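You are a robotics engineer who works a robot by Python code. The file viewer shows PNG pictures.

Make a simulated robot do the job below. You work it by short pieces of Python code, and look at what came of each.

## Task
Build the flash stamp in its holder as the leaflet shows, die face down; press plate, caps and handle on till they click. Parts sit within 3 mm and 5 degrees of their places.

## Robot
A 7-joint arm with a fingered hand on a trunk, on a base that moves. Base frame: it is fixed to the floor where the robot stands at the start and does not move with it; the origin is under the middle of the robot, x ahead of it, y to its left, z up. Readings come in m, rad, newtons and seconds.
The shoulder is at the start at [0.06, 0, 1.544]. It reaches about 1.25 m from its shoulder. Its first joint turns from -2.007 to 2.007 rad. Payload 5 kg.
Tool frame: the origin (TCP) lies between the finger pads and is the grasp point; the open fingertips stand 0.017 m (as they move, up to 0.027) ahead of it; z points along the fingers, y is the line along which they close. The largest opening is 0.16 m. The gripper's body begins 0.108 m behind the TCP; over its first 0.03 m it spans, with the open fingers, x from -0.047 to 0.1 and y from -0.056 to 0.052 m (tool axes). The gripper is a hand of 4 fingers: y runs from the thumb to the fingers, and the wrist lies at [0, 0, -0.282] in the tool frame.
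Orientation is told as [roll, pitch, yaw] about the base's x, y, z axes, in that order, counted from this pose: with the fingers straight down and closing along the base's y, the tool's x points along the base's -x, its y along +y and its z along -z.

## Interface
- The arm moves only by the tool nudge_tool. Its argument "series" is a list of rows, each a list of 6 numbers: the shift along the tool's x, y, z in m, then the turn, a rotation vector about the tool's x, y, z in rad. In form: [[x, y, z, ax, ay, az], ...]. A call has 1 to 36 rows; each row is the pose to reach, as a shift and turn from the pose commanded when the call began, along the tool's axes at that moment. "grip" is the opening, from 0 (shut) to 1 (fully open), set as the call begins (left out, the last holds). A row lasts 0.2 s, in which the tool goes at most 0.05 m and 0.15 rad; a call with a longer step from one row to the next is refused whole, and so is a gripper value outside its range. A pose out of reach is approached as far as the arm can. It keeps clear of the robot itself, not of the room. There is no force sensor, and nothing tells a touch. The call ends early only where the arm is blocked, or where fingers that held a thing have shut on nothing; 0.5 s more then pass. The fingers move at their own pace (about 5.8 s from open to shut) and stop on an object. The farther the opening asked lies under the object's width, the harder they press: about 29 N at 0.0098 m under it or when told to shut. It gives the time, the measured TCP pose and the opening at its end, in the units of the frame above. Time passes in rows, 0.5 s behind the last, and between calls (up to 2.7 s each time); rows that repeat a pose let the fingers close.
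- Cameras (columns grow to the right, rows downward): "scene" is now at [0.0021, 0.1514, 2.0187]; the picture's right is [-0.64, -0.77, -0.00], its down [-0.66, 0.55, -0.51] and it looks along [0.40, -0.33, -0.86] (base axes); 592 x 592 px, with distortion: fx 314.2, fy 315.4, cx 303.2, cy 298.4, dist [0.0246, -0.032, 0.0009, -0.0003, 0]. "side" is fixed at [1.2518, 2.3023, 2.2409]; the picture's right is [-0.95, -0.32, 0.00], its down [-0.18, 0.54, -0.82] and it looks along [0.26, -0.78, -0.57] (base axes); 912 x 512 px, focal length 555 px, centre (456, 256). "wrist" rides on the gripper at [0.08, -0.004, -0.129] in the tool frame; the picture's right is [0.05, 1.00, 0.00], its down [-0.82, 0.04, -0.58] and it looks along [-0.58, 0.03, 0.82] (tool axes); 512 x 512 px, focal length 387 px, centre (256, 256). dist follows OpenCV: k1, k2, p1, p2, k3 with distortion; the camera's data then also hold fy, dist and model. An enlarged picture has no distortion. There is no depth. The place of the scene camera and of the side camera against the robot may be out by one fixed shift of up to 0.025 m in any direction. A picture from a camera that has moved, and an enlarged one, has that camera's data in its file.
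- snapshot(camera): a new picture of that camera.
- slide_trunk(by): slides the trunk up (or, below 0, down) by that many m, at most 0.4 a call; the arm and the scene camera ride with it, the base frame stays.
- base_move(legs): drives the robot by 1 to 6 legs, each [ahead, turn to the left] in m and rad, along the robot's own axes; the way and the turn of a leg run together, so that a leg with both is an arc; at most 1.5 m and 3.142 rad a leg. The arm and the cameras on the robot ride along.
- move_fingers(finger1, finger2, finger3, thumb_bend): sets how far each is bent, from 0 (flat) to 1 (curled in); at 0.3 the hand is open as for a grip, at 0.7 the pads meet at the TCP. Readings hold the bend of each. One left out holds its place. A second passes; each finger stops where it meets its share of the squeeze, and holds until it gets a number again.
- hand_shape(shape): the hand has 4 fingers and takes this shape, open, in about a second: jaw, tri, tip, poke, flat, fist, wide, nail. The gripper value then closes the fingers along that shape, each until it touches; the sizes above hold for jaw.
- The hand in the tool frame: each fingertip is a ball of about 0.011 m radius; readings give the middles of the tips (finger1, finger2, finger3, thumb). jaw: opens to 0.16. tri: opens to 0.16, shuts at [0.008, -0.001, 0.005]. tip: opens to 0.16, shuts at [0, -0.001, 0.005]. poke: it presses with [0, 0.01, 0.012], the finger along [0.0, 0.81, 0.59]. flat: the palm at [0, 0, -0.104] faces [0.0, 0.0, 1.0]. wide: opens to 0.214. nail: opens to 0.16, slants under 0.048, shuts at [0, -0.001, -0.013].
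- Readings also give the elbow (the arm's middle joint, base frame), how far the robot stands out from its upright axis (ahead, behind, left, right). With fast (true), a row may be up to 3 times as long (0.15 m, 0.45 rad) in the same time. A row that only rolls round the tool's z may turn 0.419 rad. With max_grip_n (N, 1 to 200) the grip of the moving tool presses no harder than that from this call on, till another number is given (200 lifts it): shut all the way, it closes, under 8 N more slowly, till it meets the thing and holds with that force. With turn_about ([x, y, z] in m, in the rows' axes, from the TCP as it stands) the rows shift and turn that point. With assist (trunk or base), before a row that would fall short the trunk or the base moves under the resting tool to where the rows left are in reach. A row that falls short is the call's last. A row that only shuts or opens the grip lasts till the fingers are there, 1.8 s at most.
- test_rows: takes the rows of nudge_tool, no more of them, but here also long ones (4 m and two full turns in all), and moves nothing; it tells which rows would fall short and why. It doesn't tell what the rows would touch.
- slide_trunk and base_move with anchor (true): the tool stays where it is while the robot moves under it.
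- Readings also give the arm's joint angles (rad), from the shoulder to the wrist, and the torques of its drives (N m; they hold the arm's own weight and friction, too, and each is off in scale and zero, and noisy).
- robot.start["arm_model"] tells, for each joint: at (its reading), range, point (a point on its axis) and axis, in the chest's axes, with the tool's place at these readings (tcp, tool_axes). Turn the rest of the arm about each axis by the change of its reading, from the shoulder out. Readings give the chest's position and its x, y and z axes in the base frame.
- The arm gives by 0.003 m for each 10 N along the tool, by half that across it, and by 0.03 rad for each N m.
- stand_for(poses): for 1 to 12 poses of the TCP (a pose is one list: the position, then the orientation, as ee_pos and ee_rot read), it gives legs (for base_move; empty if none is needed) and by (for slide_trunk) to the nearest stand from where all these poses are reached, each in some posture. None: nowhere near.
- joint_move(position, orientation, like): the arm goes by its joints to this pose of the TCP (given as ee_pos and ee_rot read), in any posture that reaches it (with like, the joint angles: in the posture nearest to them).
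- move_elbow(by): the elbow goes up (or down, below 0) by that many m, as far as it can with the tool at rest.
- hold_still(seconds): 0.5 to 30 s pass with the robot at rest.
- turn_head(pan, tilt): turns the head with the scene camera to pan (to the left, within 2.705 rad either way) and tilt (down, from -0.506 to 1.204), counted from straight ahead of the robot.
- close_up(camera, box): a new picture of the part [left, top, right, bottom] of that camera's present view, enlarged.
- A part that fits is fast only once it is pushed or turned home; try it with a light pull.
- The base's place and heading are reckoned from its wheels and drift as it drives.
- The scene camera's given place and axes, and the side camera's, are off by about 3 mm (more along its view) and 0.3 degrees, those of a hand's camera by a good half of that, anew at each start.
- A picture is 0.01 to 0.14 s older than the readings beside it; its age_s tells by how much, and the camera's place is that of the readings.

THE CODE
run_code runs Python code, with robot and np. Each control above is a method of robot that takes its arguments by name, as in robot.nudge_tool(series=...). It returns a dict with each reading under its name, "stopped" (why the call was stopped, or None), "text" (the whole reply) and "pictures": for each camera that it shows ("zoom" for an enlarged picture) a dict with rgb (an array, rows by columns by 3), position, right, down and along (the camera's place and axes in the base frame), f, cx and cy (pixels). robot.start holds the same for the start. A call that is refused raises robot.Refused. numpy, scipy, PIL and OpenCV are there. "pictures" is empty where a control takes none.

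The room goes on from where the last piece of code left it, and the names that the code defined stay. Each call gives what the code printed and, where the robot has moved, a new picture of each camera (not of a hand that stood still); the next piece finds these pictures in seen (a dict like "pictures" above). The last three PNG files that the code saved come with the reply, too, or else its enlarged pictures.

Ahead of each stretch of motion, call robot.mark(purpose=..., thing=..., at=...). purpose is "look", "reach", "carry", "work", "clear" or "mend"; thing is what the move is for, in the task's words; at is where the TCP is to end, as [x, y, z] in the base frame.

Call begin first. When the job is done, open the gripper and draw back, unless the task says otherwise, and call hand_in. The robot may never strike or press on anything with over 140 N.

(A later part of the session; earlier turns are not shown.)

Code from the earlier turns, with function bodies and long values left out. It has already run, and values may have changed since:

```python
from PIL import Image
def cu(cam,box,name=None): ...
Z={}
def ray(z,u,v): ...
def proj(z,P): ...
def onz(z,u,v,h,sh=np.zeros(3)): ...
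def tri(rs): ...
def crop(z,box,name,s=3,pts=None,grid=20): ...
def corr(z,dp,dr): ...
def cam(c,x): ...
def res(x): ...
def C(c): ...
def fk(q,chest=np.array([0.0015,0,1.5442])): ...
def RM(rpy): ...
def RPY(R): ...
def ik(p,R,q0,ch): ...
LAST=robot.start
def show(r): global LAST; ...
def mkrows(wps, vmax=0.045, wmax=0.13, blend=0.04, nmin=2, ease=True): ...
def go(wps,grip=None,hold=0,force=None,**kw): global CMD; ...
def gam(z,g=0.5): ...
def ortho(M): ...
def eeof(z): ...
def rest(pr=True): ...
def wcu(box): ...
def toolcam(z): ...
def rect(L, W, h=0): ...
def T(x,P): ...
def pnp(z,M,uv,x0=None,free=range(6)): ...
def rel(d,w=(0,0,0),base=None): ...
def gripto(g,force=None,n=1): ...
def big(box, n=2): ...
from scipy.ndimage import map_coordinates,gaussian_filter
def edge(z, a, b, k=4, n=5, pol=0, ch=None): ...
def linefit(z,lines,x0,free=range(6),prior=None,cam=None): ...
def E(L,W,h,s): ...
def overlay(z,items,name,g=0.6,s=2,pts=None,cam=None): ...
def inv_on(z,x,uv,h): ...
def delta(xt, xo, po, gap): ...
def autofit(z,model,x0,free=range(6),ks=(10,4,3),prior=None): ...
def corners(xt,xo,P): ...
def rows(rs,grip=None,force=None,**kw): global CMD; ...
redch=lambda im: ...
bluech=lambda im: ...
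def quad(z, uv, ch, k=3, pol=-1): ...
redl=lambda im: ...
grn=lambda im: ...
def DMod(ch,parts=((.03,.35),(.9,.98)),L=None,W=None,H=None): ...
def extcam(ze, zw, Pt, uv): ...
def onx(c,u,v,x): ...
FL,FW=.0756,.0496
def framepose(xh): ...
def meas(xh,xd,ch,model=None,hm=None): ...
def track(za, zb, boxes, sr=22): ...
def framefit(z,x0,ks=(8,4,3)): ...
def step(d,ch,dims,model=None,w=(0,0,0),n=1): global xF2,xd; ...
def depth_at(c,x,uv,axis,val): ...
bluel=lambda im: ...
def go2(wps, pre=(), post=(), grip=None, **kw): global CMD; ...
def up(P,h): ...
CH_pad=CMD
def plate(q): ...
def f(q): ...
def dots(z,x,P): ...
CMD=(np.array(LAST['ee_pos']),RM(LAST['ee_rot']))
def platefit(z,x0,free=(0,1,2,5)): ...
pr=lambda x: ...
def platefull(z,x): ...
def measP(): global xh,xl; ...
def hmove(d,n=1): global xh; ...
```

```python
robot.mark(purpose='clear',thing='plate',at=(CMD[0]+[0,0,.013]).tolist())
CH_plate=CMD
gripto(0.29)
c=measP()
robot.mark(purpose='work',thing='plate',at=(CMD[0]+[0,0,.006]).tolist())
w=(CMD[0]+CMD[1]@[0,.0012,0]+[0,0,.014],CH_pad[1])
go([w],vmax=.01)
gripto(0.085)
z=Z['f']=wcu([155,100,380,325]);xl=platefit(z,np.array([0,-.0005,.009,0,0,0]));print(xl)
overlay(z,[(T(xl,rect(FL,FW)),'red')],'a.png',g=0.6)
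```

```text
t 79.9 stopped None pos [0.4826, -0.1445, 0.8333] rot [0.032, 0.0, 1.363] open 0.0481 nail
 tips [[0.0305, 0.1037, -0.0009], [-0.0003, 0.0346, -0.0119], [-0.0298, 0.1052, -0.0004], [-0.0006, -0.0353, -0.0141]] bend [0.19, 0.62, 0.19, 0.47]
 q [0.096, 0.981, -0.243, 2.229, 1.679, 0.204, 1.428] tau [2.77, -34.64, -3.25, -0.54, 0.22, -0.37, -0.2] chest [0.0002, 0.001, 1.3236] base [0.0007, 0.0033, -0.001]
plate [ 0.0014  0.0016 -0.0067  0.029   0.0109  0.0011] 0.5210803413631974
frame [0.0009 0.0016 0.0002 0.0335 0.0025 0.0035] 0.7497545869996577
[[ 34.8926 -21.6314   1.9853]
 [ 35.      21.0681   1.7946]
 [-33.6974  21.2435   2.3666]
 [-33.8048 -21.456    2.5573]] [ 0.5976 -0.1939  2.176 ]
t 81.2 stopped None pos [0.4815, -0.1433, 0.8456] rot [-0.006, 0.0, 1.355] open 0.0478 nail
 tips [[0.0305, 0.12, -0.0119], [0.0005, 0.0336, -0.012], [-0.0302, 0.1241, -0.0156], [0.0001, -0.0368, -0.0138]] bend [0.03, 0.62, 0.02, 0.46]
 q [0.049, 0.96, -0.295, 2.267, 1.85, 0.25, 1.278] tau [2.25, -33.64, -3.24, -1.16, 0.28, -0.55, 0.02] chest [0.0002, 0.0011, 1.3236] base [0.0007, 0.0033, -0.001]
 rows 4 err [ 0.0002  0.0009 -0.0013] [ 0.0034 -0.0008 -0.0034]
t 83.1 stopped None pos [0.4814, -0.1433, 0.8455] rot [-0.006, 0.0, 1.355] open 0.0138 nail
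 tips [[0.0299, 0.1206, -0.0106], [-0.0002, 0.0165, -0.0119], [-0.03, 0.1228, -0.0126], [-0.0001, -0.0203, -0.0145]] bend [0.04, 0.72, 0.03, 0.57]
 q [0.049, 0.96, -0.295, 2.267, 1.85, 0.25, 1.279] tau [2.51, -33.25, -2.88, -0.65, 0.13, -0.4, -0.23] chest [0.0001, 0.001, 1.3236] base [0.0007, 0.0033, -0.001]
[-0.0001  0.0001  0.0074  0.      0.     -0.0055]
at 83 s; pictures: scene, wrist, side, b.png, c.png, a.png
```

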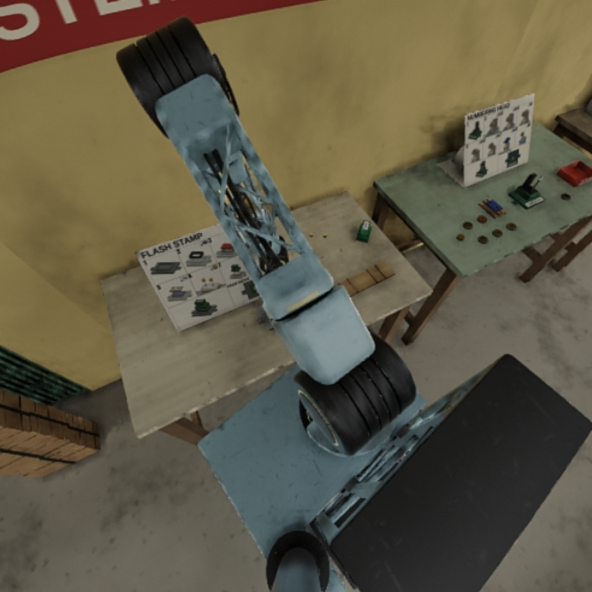

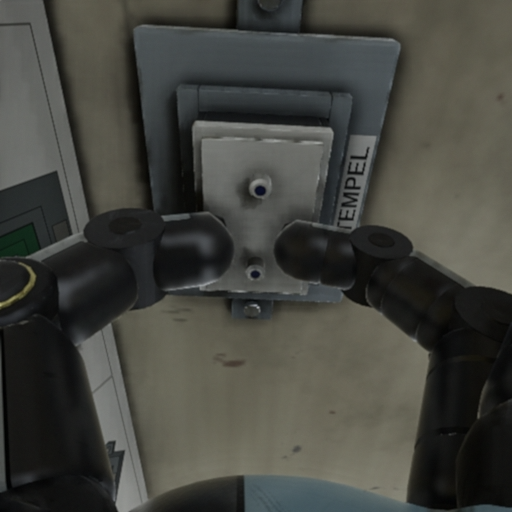

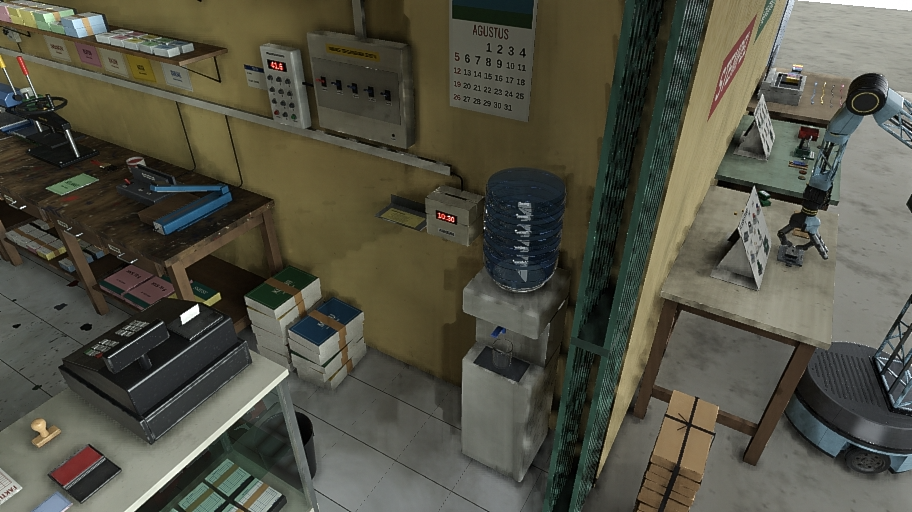

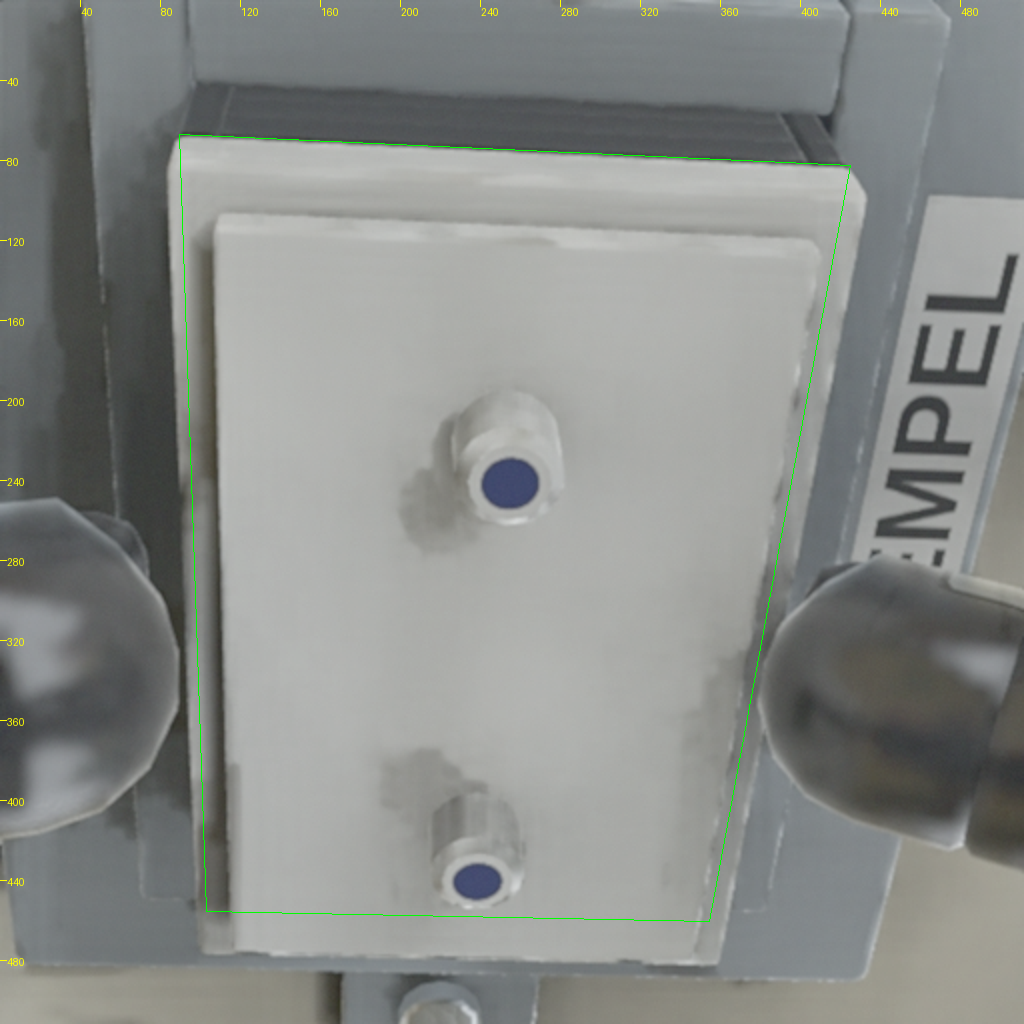

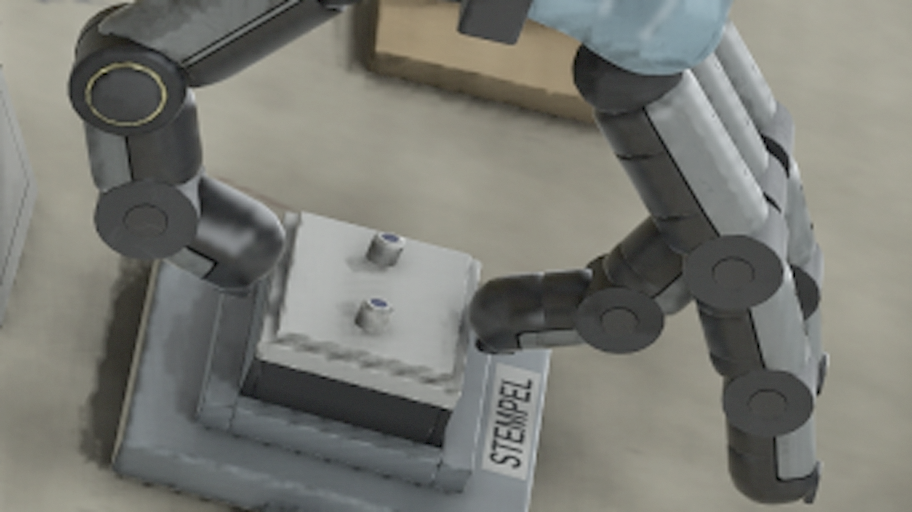

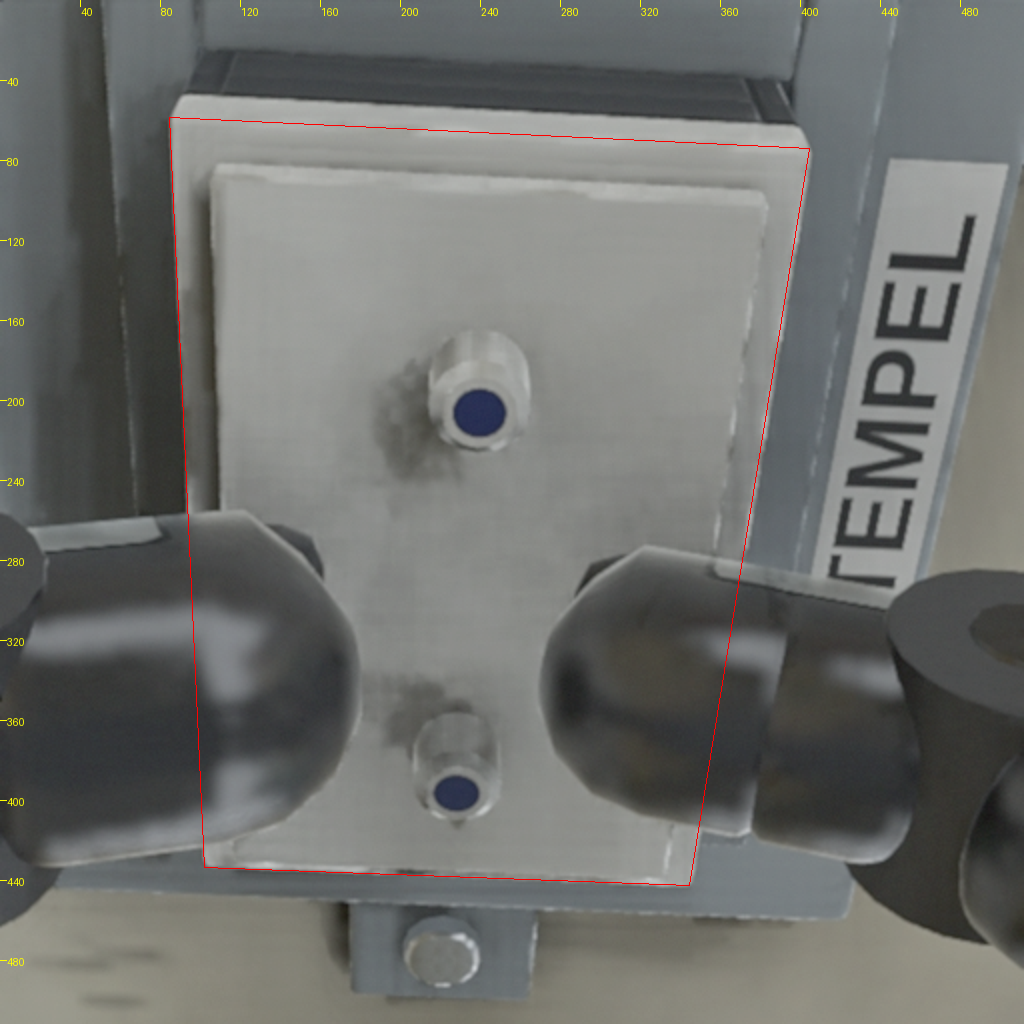

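```python
SB=[778,238,818,260]
def sidedots(n=3,guess=((386,203),(376,264))):
    out=[]
    for _ in range(n):
        z=cu('side',SB);im=z['rgb'].astype(float);b=gaussian_filter((im[...,2]-im[...,0])/(im.sum(2)+30),1);o=[]
        for u,v in guess:
            s=b[v-18:v+22,u-20:u+20];s=np.clip(s-0.5*s.max(),0,None);yy,xx=np.mgrid[v-18:v+22,u-20:u+20];o.append([(s*xx).sum()/s.sum(),(s*yy).sum()/s.sum()])
        out.append(o)
    return np.mean(out,0),z
sd0,z=sidedots();print(sd0);Z['sp0']=z;crop(gam(z,.6),(200,120,540,430),'a.png',3,pts=sd0)
def force(r,r0):
    q=np.array(r['joint angles']);p=fk(q)[0];J=np.array([(fk(q+1e-4*e)[0]-p)/1e-4 for e in np.eye(7)])
    dt=np.array(r['joint torques'])-np.array(r0['joint torques']);return np.linalg.lstsq(J,dt,rcond=None)[0]
r0=LAST;C0=CMD
robot.mark(purpose='work',thing='plate',at=(CMD[0]-[0,0,.008]).tolist())
r=rows([[0,.001,v] for v in(.004,.007,.010,.013,.015)],force=200)
print('F',force(r,r0),'short',r['ee_pos'][2]-CMD[0][2])
sd1,z=sidedots();print(sd1-sd0);crop(gam(z,.6),(200,120,540,430),'b.png',3,pts=sd1)
z=Z['f']=wcu([155,100,380,325]);overlay(z,[],'c.png',g=0.6)
```

```text
[[389.9057 205.3935]
 [379.0553 271.1201]]
t 84.6 stopped None pos [0.4813, -0.1435, 0.8377] rot [-0.009, 0.001, 1.353] open 0.0163 nail
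 tips [[0.0299, 0.123, -0.0126], [-0.0004, 0.0153, -0.0143], [-0.03, 0.1228, -0.0126], [0.0001, -0.0192, -0.0161]] bend [0.03, 0.73, 0.02, 0.57]
 q [0.026, 0.986, -0.314, 2.26, 1.902, 0.276, 1.241] tau [2.1, -26.23, -2.22, 0.58, 0.01, -0.69, -0.05] chest [-0.0003, 0.0012, 1.3237] base [0.0007, 0.0033, -0.001]
F [ -1.6102  -0.3579 -14.2999] short 0.005790068346684829
[[-0.2287  0.0722]
 [-0.2869 -0.0434]]
at 85 s; pictures: scene, wrist, side, a.png, b.png, c.png
```

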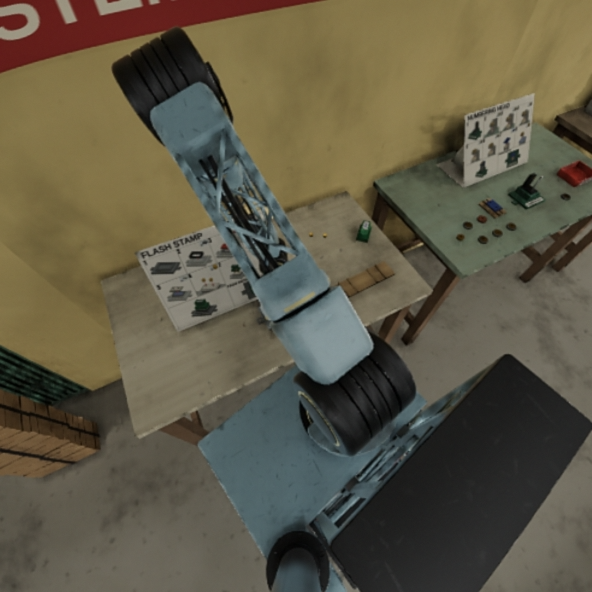

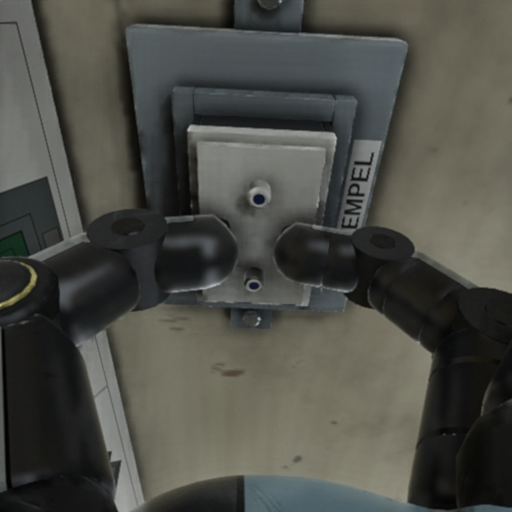

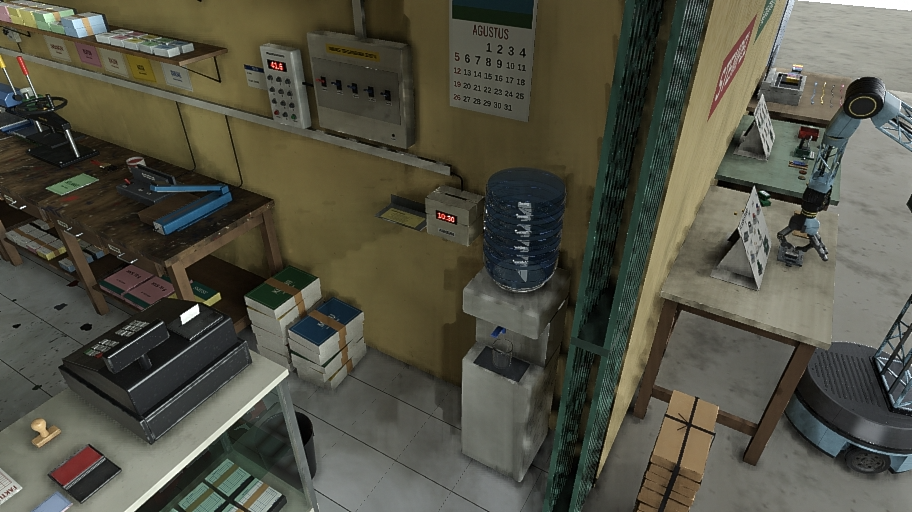

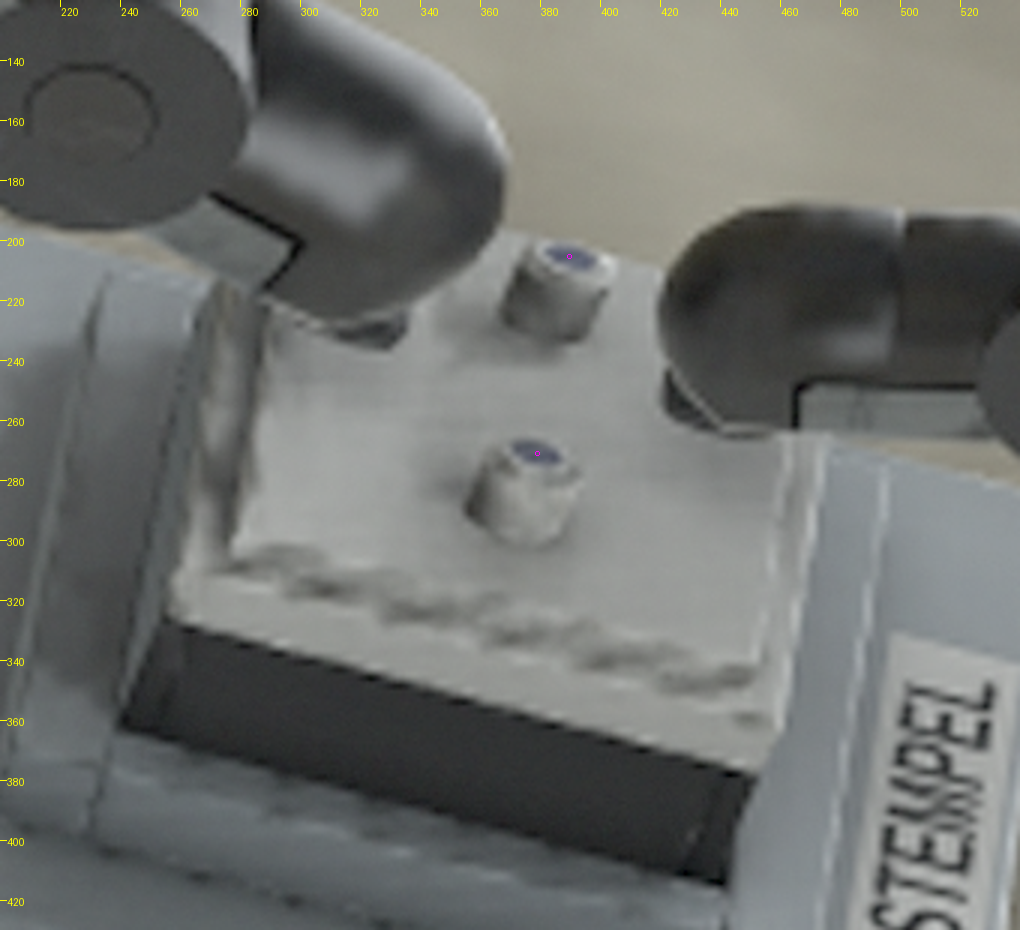

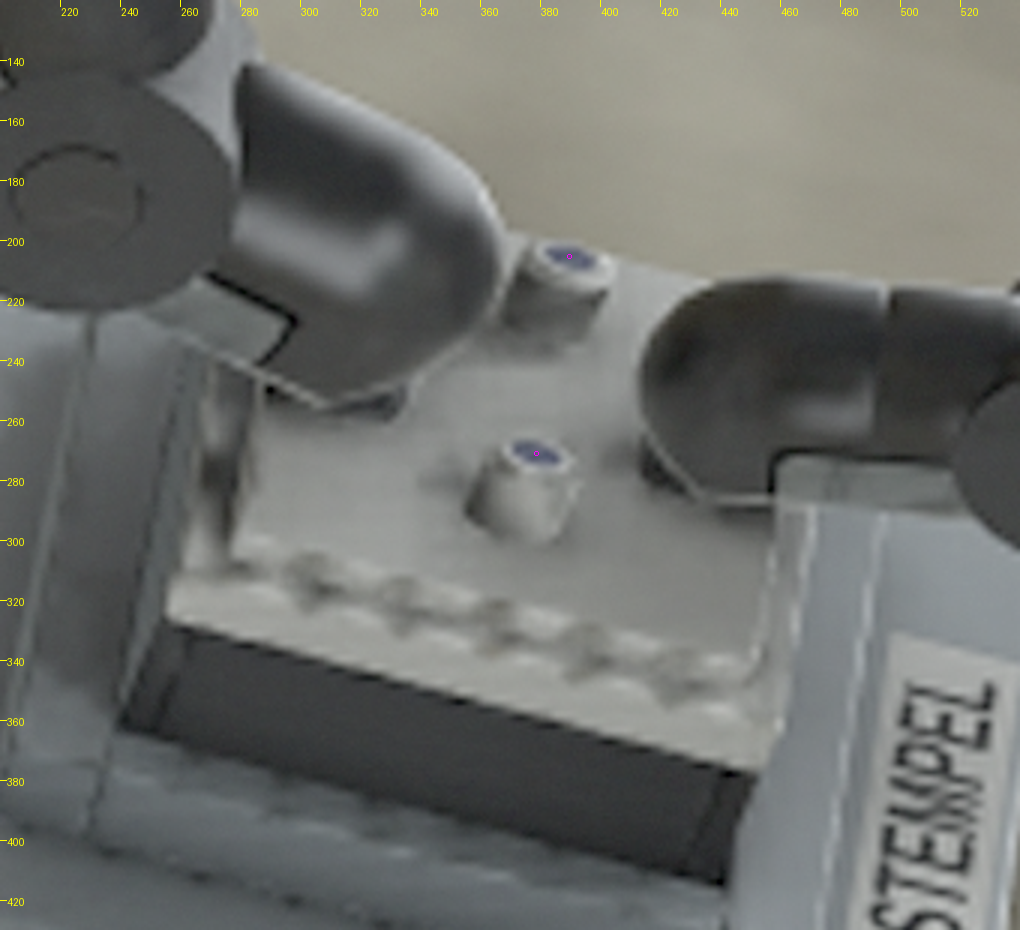

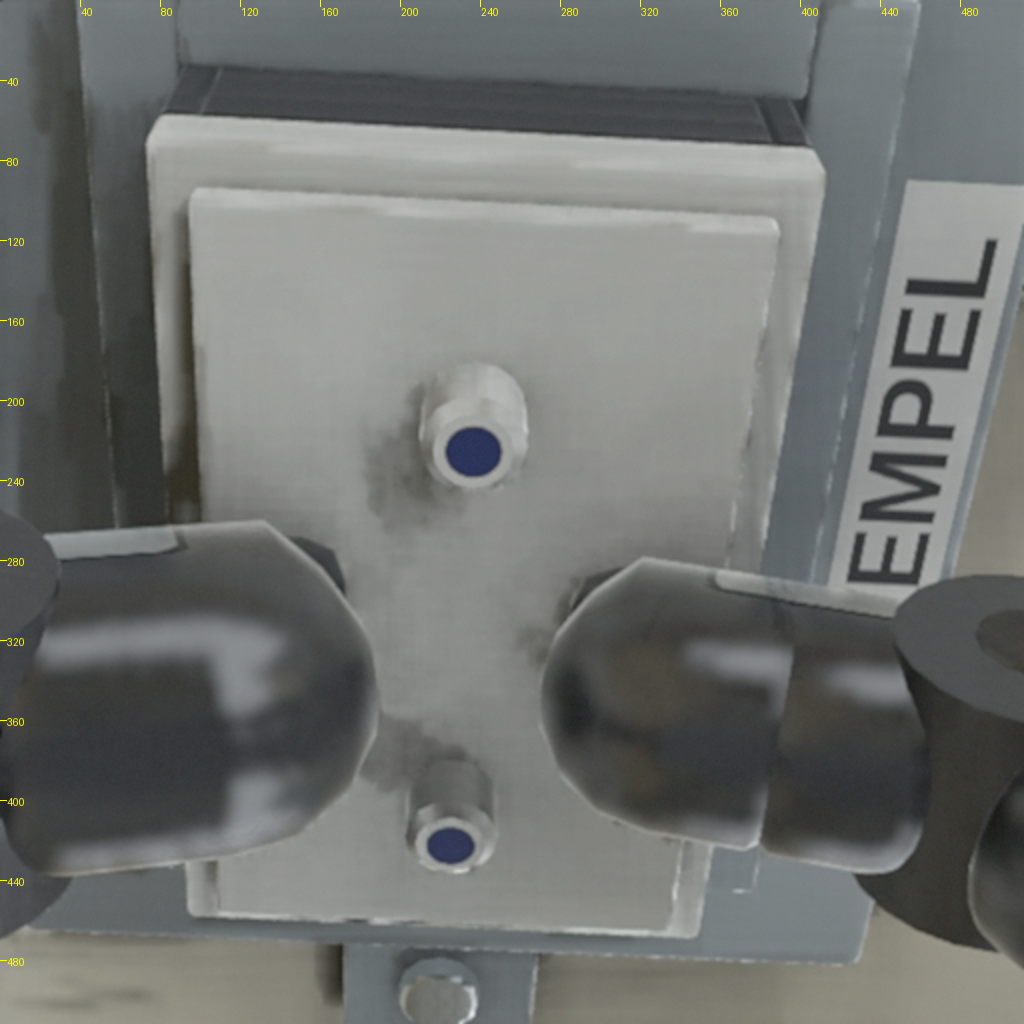

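```python
r=rows([[0,0,v] for v in(.003,.006,.009,.012)])
print('F',force(r,r0),'short',r['ee_pos'][2]-CMD[0][2])
sd1,z=sidedots();print(sd1-sd0);Image.fromarray(gam(z,.6)['rgb']).save('b.png')
z=Z['f']=wcu([155,100,380,325]);overlay(z,[],'c.png',g=0.6)
```

```text
t 85.9 stopped None pos [0.4819, -0.144, 0.8327] rot [-0.017, 0.0, 1.354] open 0.0153 nail
 tips [[0.03, 0.114, -0.0069], [0.0001, 0.0102, -0.0178], [-0.0297, 0.1181, -0.0083], [-0.0003, -0.0168, -0.0188]] bend [0.11, 0.75, 0.07, 0.92]
 q [0.01, 1.002, -0.33, 2.258, 1.937, 0.297, 1.215] tau [2.56, -15.11, -0.35, 3.8, -0.19, -1.21, -0.19] chest [-0.0017, 0.0008, 1.3257] base [0.0007, 0.0033, -0.001]
F [ -6.0012  -0.5221 -35.2759] short 0.012789788227169363
[[3.1114 1.2076]
 [3.4876 1.5614]]
at 86 s; pictures: scene, wrist, side, b.png, c.png
```

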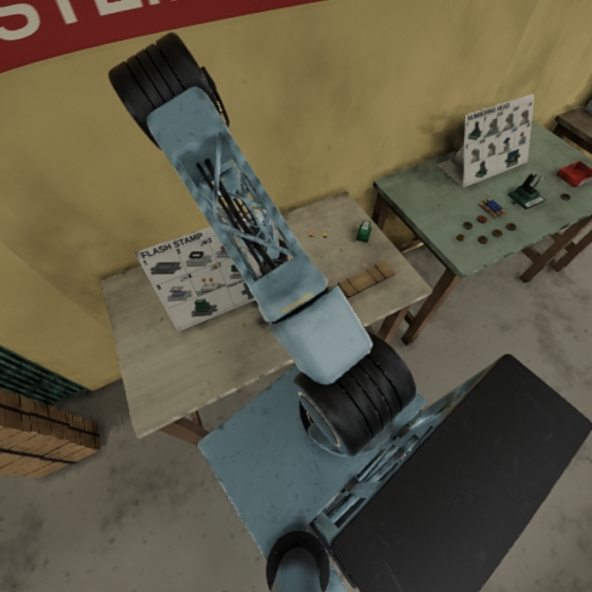

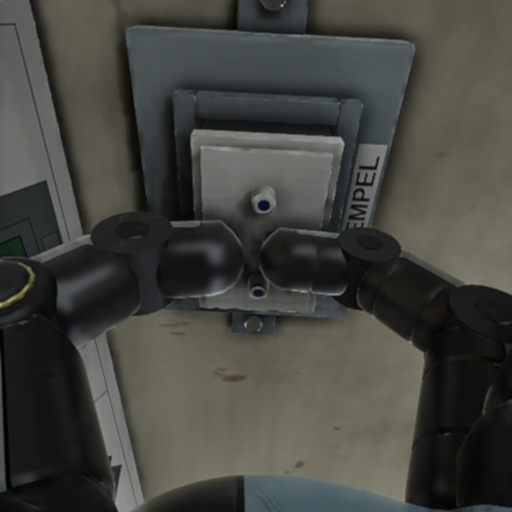

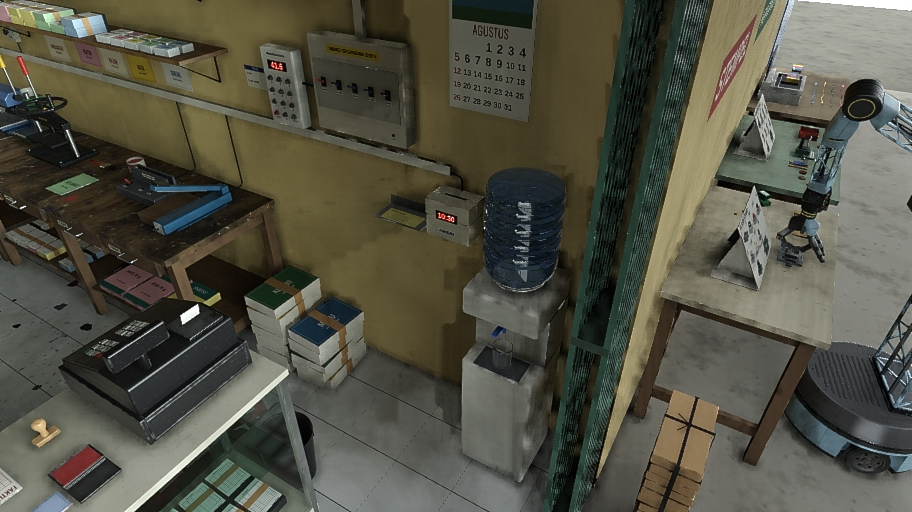

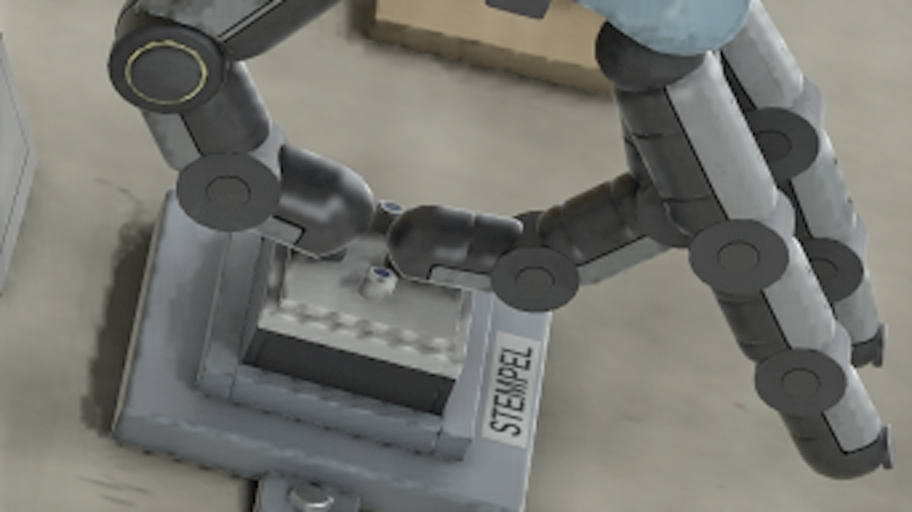

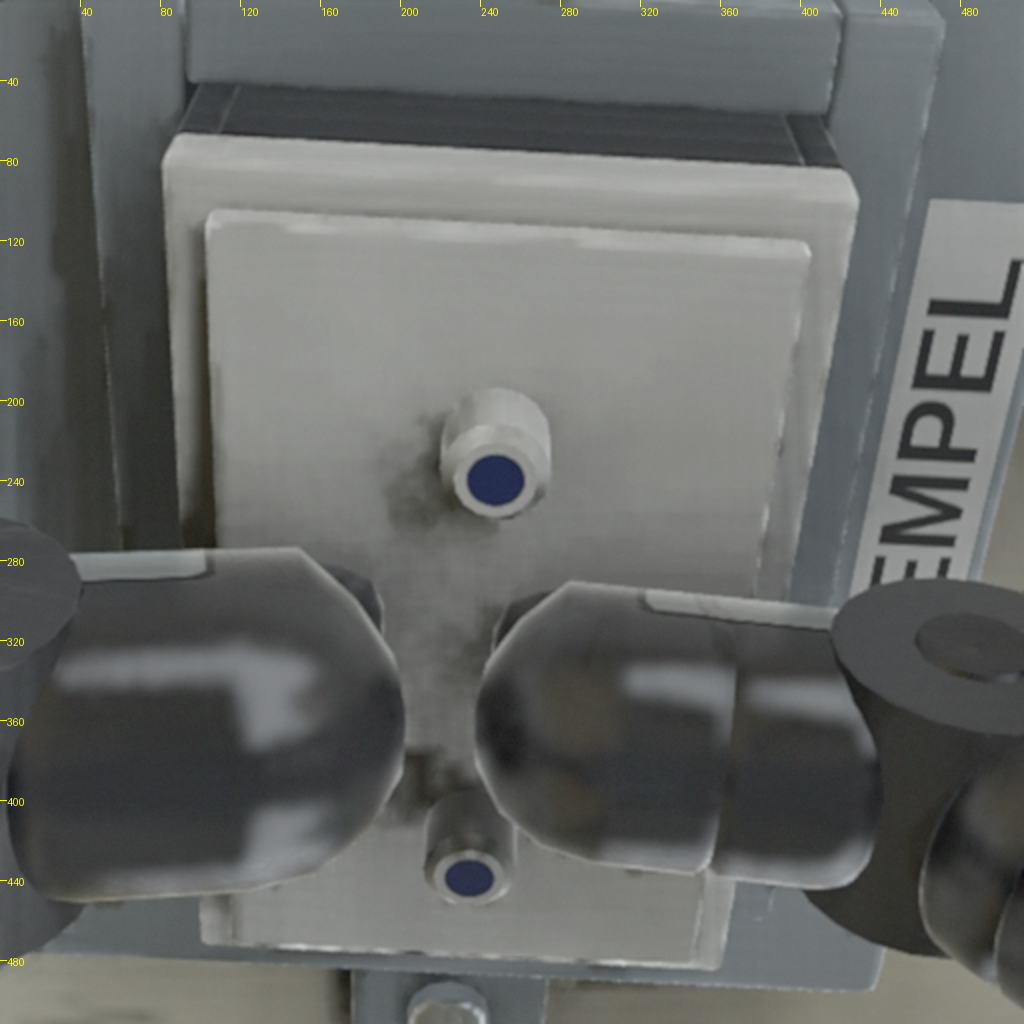

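```python
robot.mark(purpose='work',thing='plate',at=(C0[0]-[0,0,.013]).tolist())
go([rel([0,0,.001],base=C0)],vmax=.013)
gripto(0.30,force=5)
WP=[155,100,380,325]
z=wcu(WP);xl=platefit(z,np.array([0,-.0005,.007,0,0,0]));print(xl)
sd1,z=sidedots();print(sd1-sd0)
d=xl[:3]-[0,-.0005,-.0054]
go([rel(d)],vmax=.007)
z=wcu(WP);xl=platefit(z,np.array([0,-.0005,-.0055,0,0,0]));print(xl)
overlay(z,[(T(xl,rect(FL,FW)),'red')],'a.png',g=0.6)
```

```text
t 87.2 stopped None pos [0.4803, -0.1421, 0.8455] rot [-0.007, 0.0, 1.356] open 0.0123 nail
 tips [[0.0303, 0.1227, -0.0119], [0.0002, 0.0167, -0.0126], [-0.0308, 0.1184, -0.0099], [-0.0002, -0.0185, -0.0138]] bend [0.05, 0.72, 0.05, 0.58]
 q [0.024, 0.962, -0.314, 2.272, 1.852, 0.267, 1.288] tau [3.13, -33.03, -3.44, -0.93, 0.22, -0.46, -0.07] chest [-0.0005, 0.0008, 1.324] base [0.0007, 0.0033, -0.001]
 rows 4 err [-0.001   0.0021 -0.0004] [ 0.0032 -0.0018 -0.0024]
t 88.1 stopped None pos [0.4803, -0.1423, 0.8453] rot [-0.005, -0.001, 1.355] open 0.0485 nail
 tips [[0.0301, 0.1242, -0.0145], [0.0003, 0.034, -0.0108], [-0.0304, 0.1239, -0.0152], [0.0002, -0.0362, -0.0136]] bend [0.01, 0.62, 0.02, 0.45]
 q [0.024, 0.963, -0.314, 2.272, 1.854, 0.267, 1.286] tau [2.67, -33.52, -3.19, -0.96, 0.31, -0.33, -0.07] chest [-0.0006, 0.0006, 1.3241] base [0.0007, 0.0033, -0.001]
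[ 0.0021 -0.0008  0.0076  0.      0.     -0.0053]
[[4.2229 1.205 ]
 [3.5935 0.8118]]
t 89.3 stopped None pos [0.4809, -0.1452, 0.8319] rot [-0.005, -0.001, 1.355] open 0.0485 nail
 tips [[0.0301, 0.1242, -0.0145], [0.0003, 0.034, -0.0108], [-0.0304, 0.1239, -0.0152], [0.0, -0.0369, -0.014]] bend [0.01, 0.62, 0.02, 0.45]
 q [0.017, 1.0, -0.328, 2.255, 1.892, 0.29, 1.255] tau [1.18, -33.66, -4.11, -1.2, 0.32, -0.39, -0.1] chest [-0.0005, 0.0006, 1.3241] base [0.0007, 0.0033, -0.001]
 rows 4 err [-0.0003  0.0012 -0.001 ] [ 0.0046 -0.0001 -0.0034]
[-0.0013  0.0001 -0.0062  0.      0.     -0.0055]
at 89 s; pictures: scene, wrist, side, a.png
```

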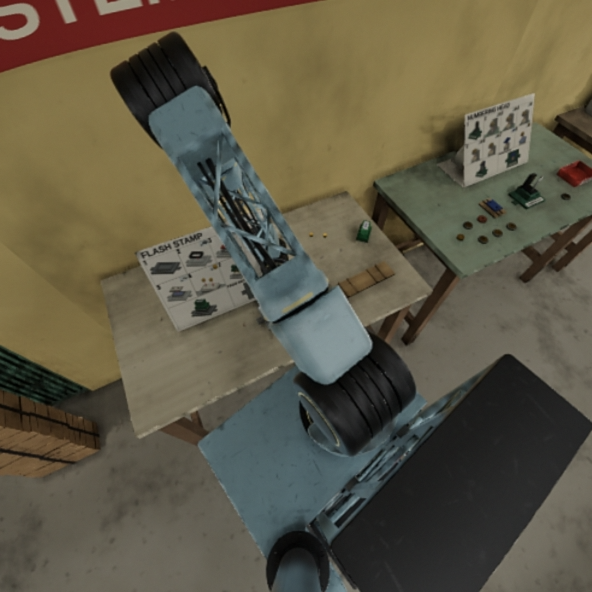

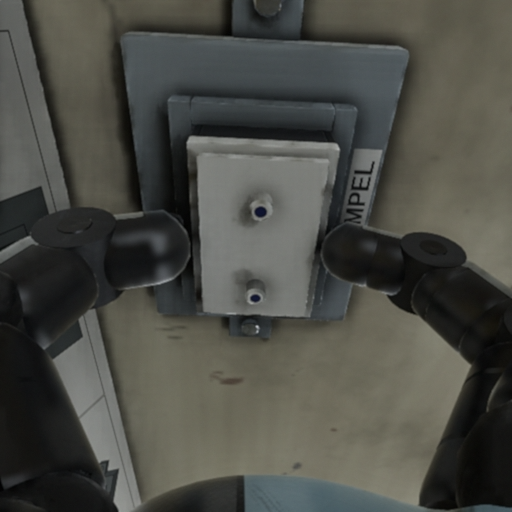

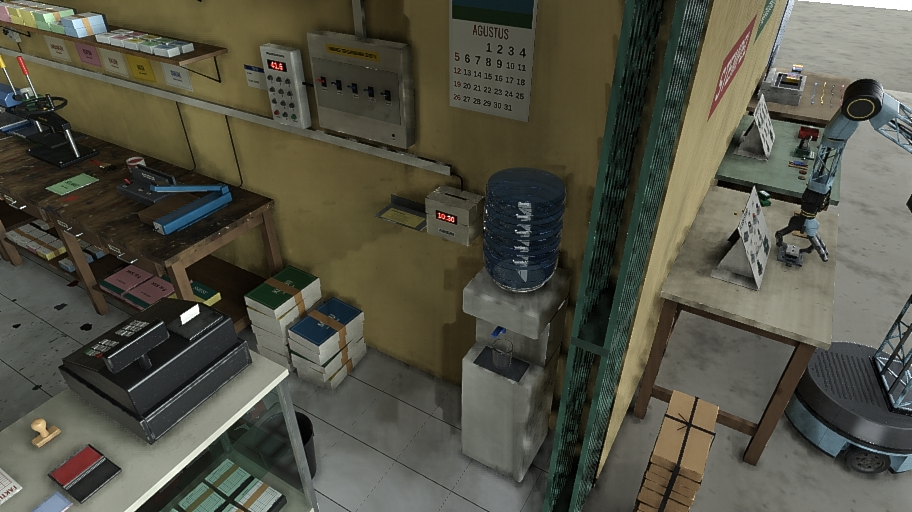

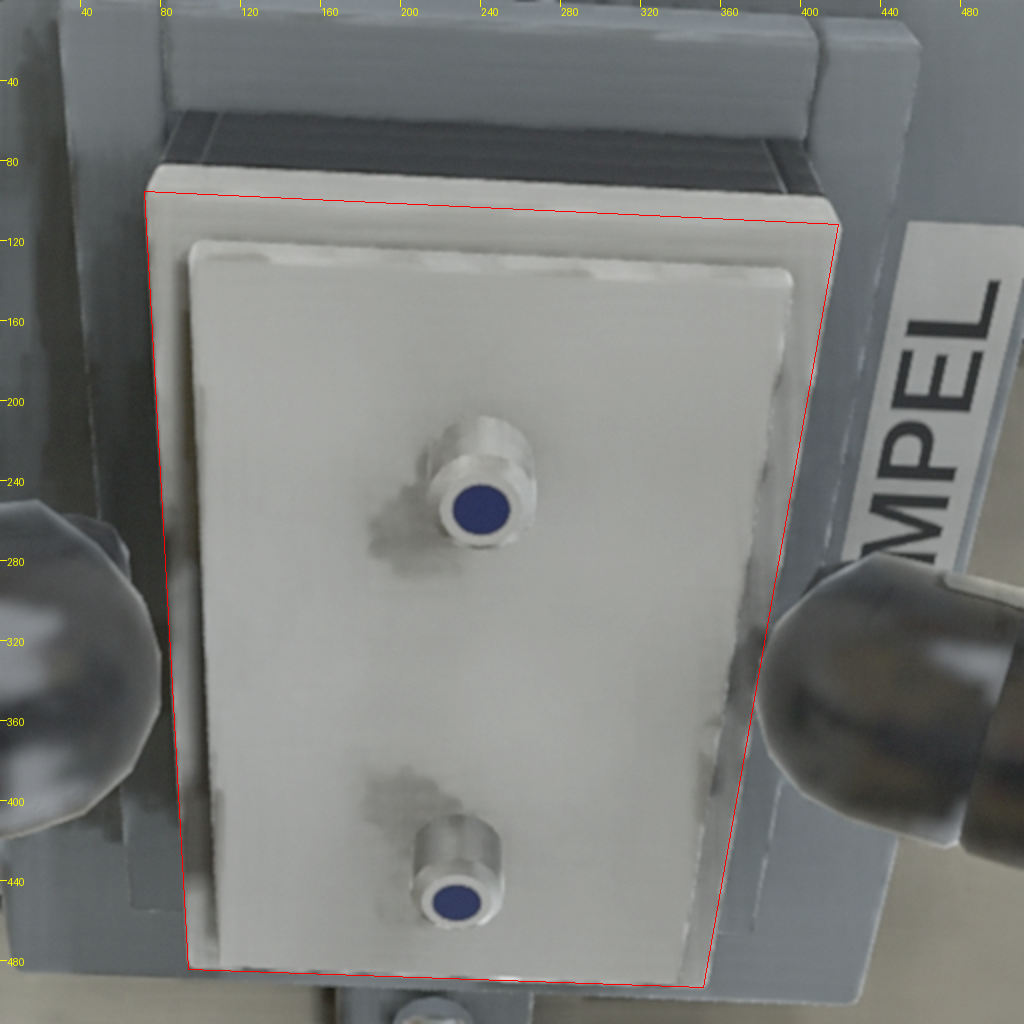

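```python
gripto(0.2,force=5)
C1=CMD
rows([[0,0,-.002],[0,0,-.0035]])
z=wcu([175,105,355,285]);overlay(z,[],'a.png',g=0.45)
sd1,z=sidedots();print(sd1-sd0);crop(gam(z,.5),(200,120,540,430),'b.png',3,pts=sd1)
```

```text
t 90.4 stopped None pos [0.4807, -0.1459, 0.8331] rot [-0.006, -0.001, 1.356] open 0.0408 nail
 tips [[0.0297, 0.118, -0.0096], [0.0001, 0.0326, -0.0119], [-0.0302, 0.1167, -0.0079], [-0.0004, -0.0331, -0.0142]] bend [0.08, 0.64, 0.08, 0.5]
 q [0.017, 0.998, -0.328, 2.255, 1.89, 0.288, 1.257] tau [2.9, -33.03, -2.99, -0.16, -0.05, -0.62, -0.12] chest [-0.0006, 0.0006, 1.3241] base [0.0007, 0.0033, -0.001]
t 91.3 stopped None pos [0.4812, -0.1453, 0.8354] rot [-0.006, -0.001, 1.356] open 0.0404 nail
 tips [[0.0301, 0.1044, 0.0004], [0.0001, 0.0326, -0.0119], [-0.0302, 0.1005, 0.0023], [-0.0004, -0.0331, -0.0142]] bend [0.19, 0.64, 0.22, 0.5]
 q [0.021, 0.993, -0.325, 2.257, 1.883, 0.284, 1.262] tau [1.86, -34.71, -3.78, -0.42, 0.18, -0.31, -0.25] chest [-0.0006, 0.0006, 1.3241] base [0.0007, 0.0033, -0.001]
[[ 5.8832 -1.941 ]
 [ 4.9073 -1.9739]]
at 91 s; pictures: scene, wrist, side, a.png, b.png
```

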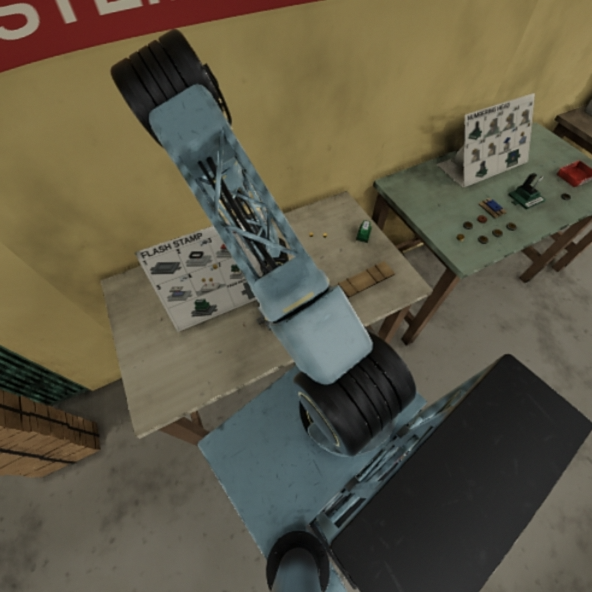

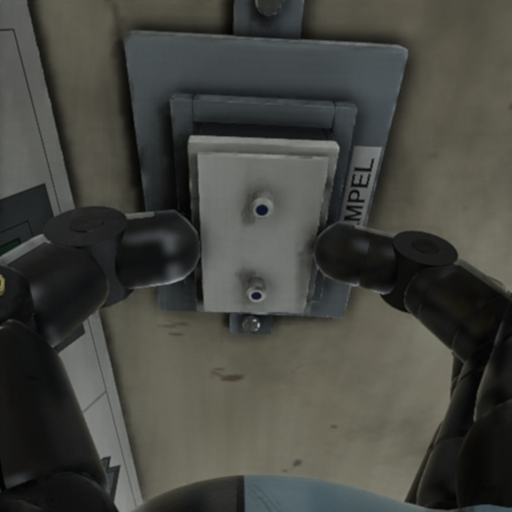

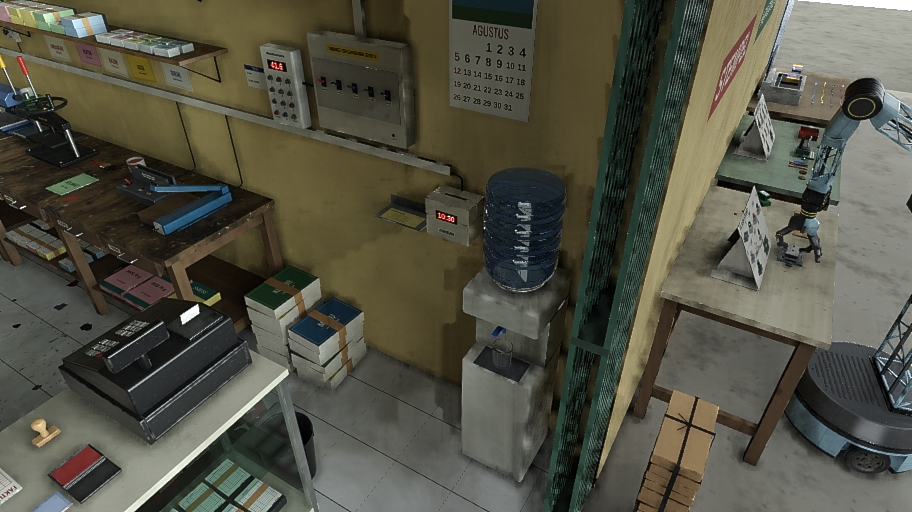

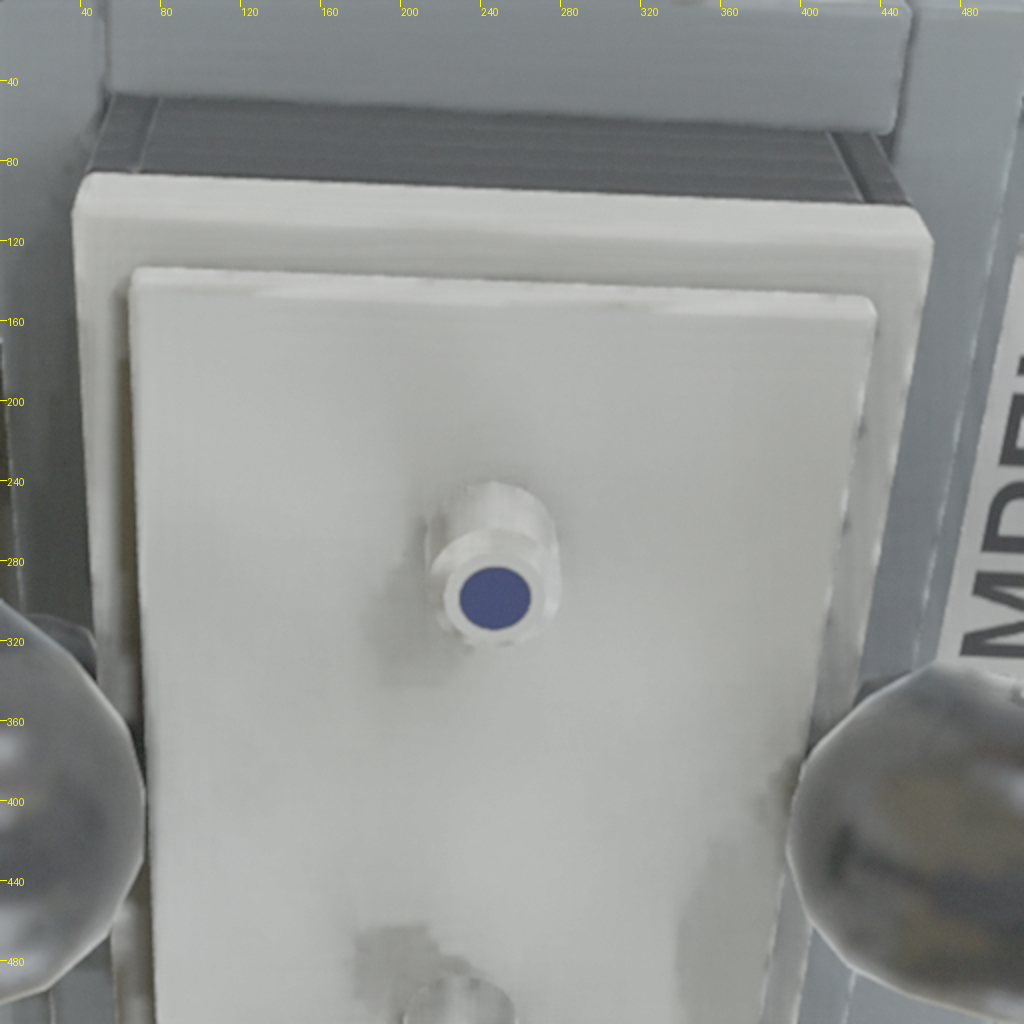

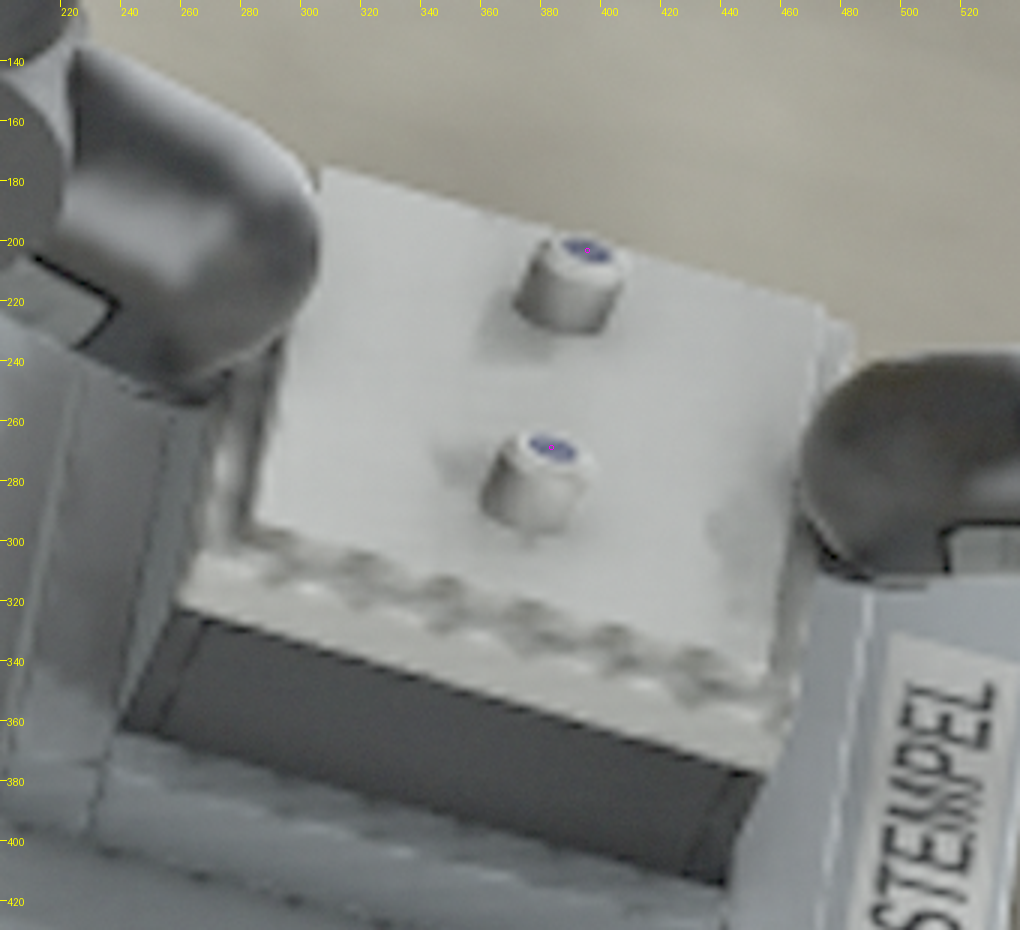

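```python
rows([[0,0,-.0015],[0,0,-.003]])
z=wcu([175,105,355,285]);overlay(z,[],'a.png',g=0.45)
sd1,z=sidedots(guess=((396,195),(386,258)));print(sd1-sd0);crop(gam(z,.5),(200,120,540,430),'b.png',3,pts=sd1)
```

```text
t 92.0 stopped None pos [0.481, -0.147, 0.8372] rot [-0.005, 0.001, 1.355] open 0.0404 nail
 tips [[0.0299, 0.1, 0.0024], [-0.0004, 0.031, -0.0113], [-0.0304, 0.0997, 0.0022], [-0.0004, -0.0331, -0.0142]] bend [0.23, 0.64, 0.22, 0.5]
 q [0.024, 0.984, -0.325, 2.262, 1.874, 0.281, 1.265] tau [2.42, -33.72, -3.0, -0.29, 0.11, -0.78, -0.05] chest [-0.0005, 0.0006, 1.3241] base [0.0007, 0.0033, -0.001]
[[  9.7814 -10.9678]
 [ 10.899  -15.2605]]
at 92 s; pictures: scene, wrist, side, a.png, b.png
```

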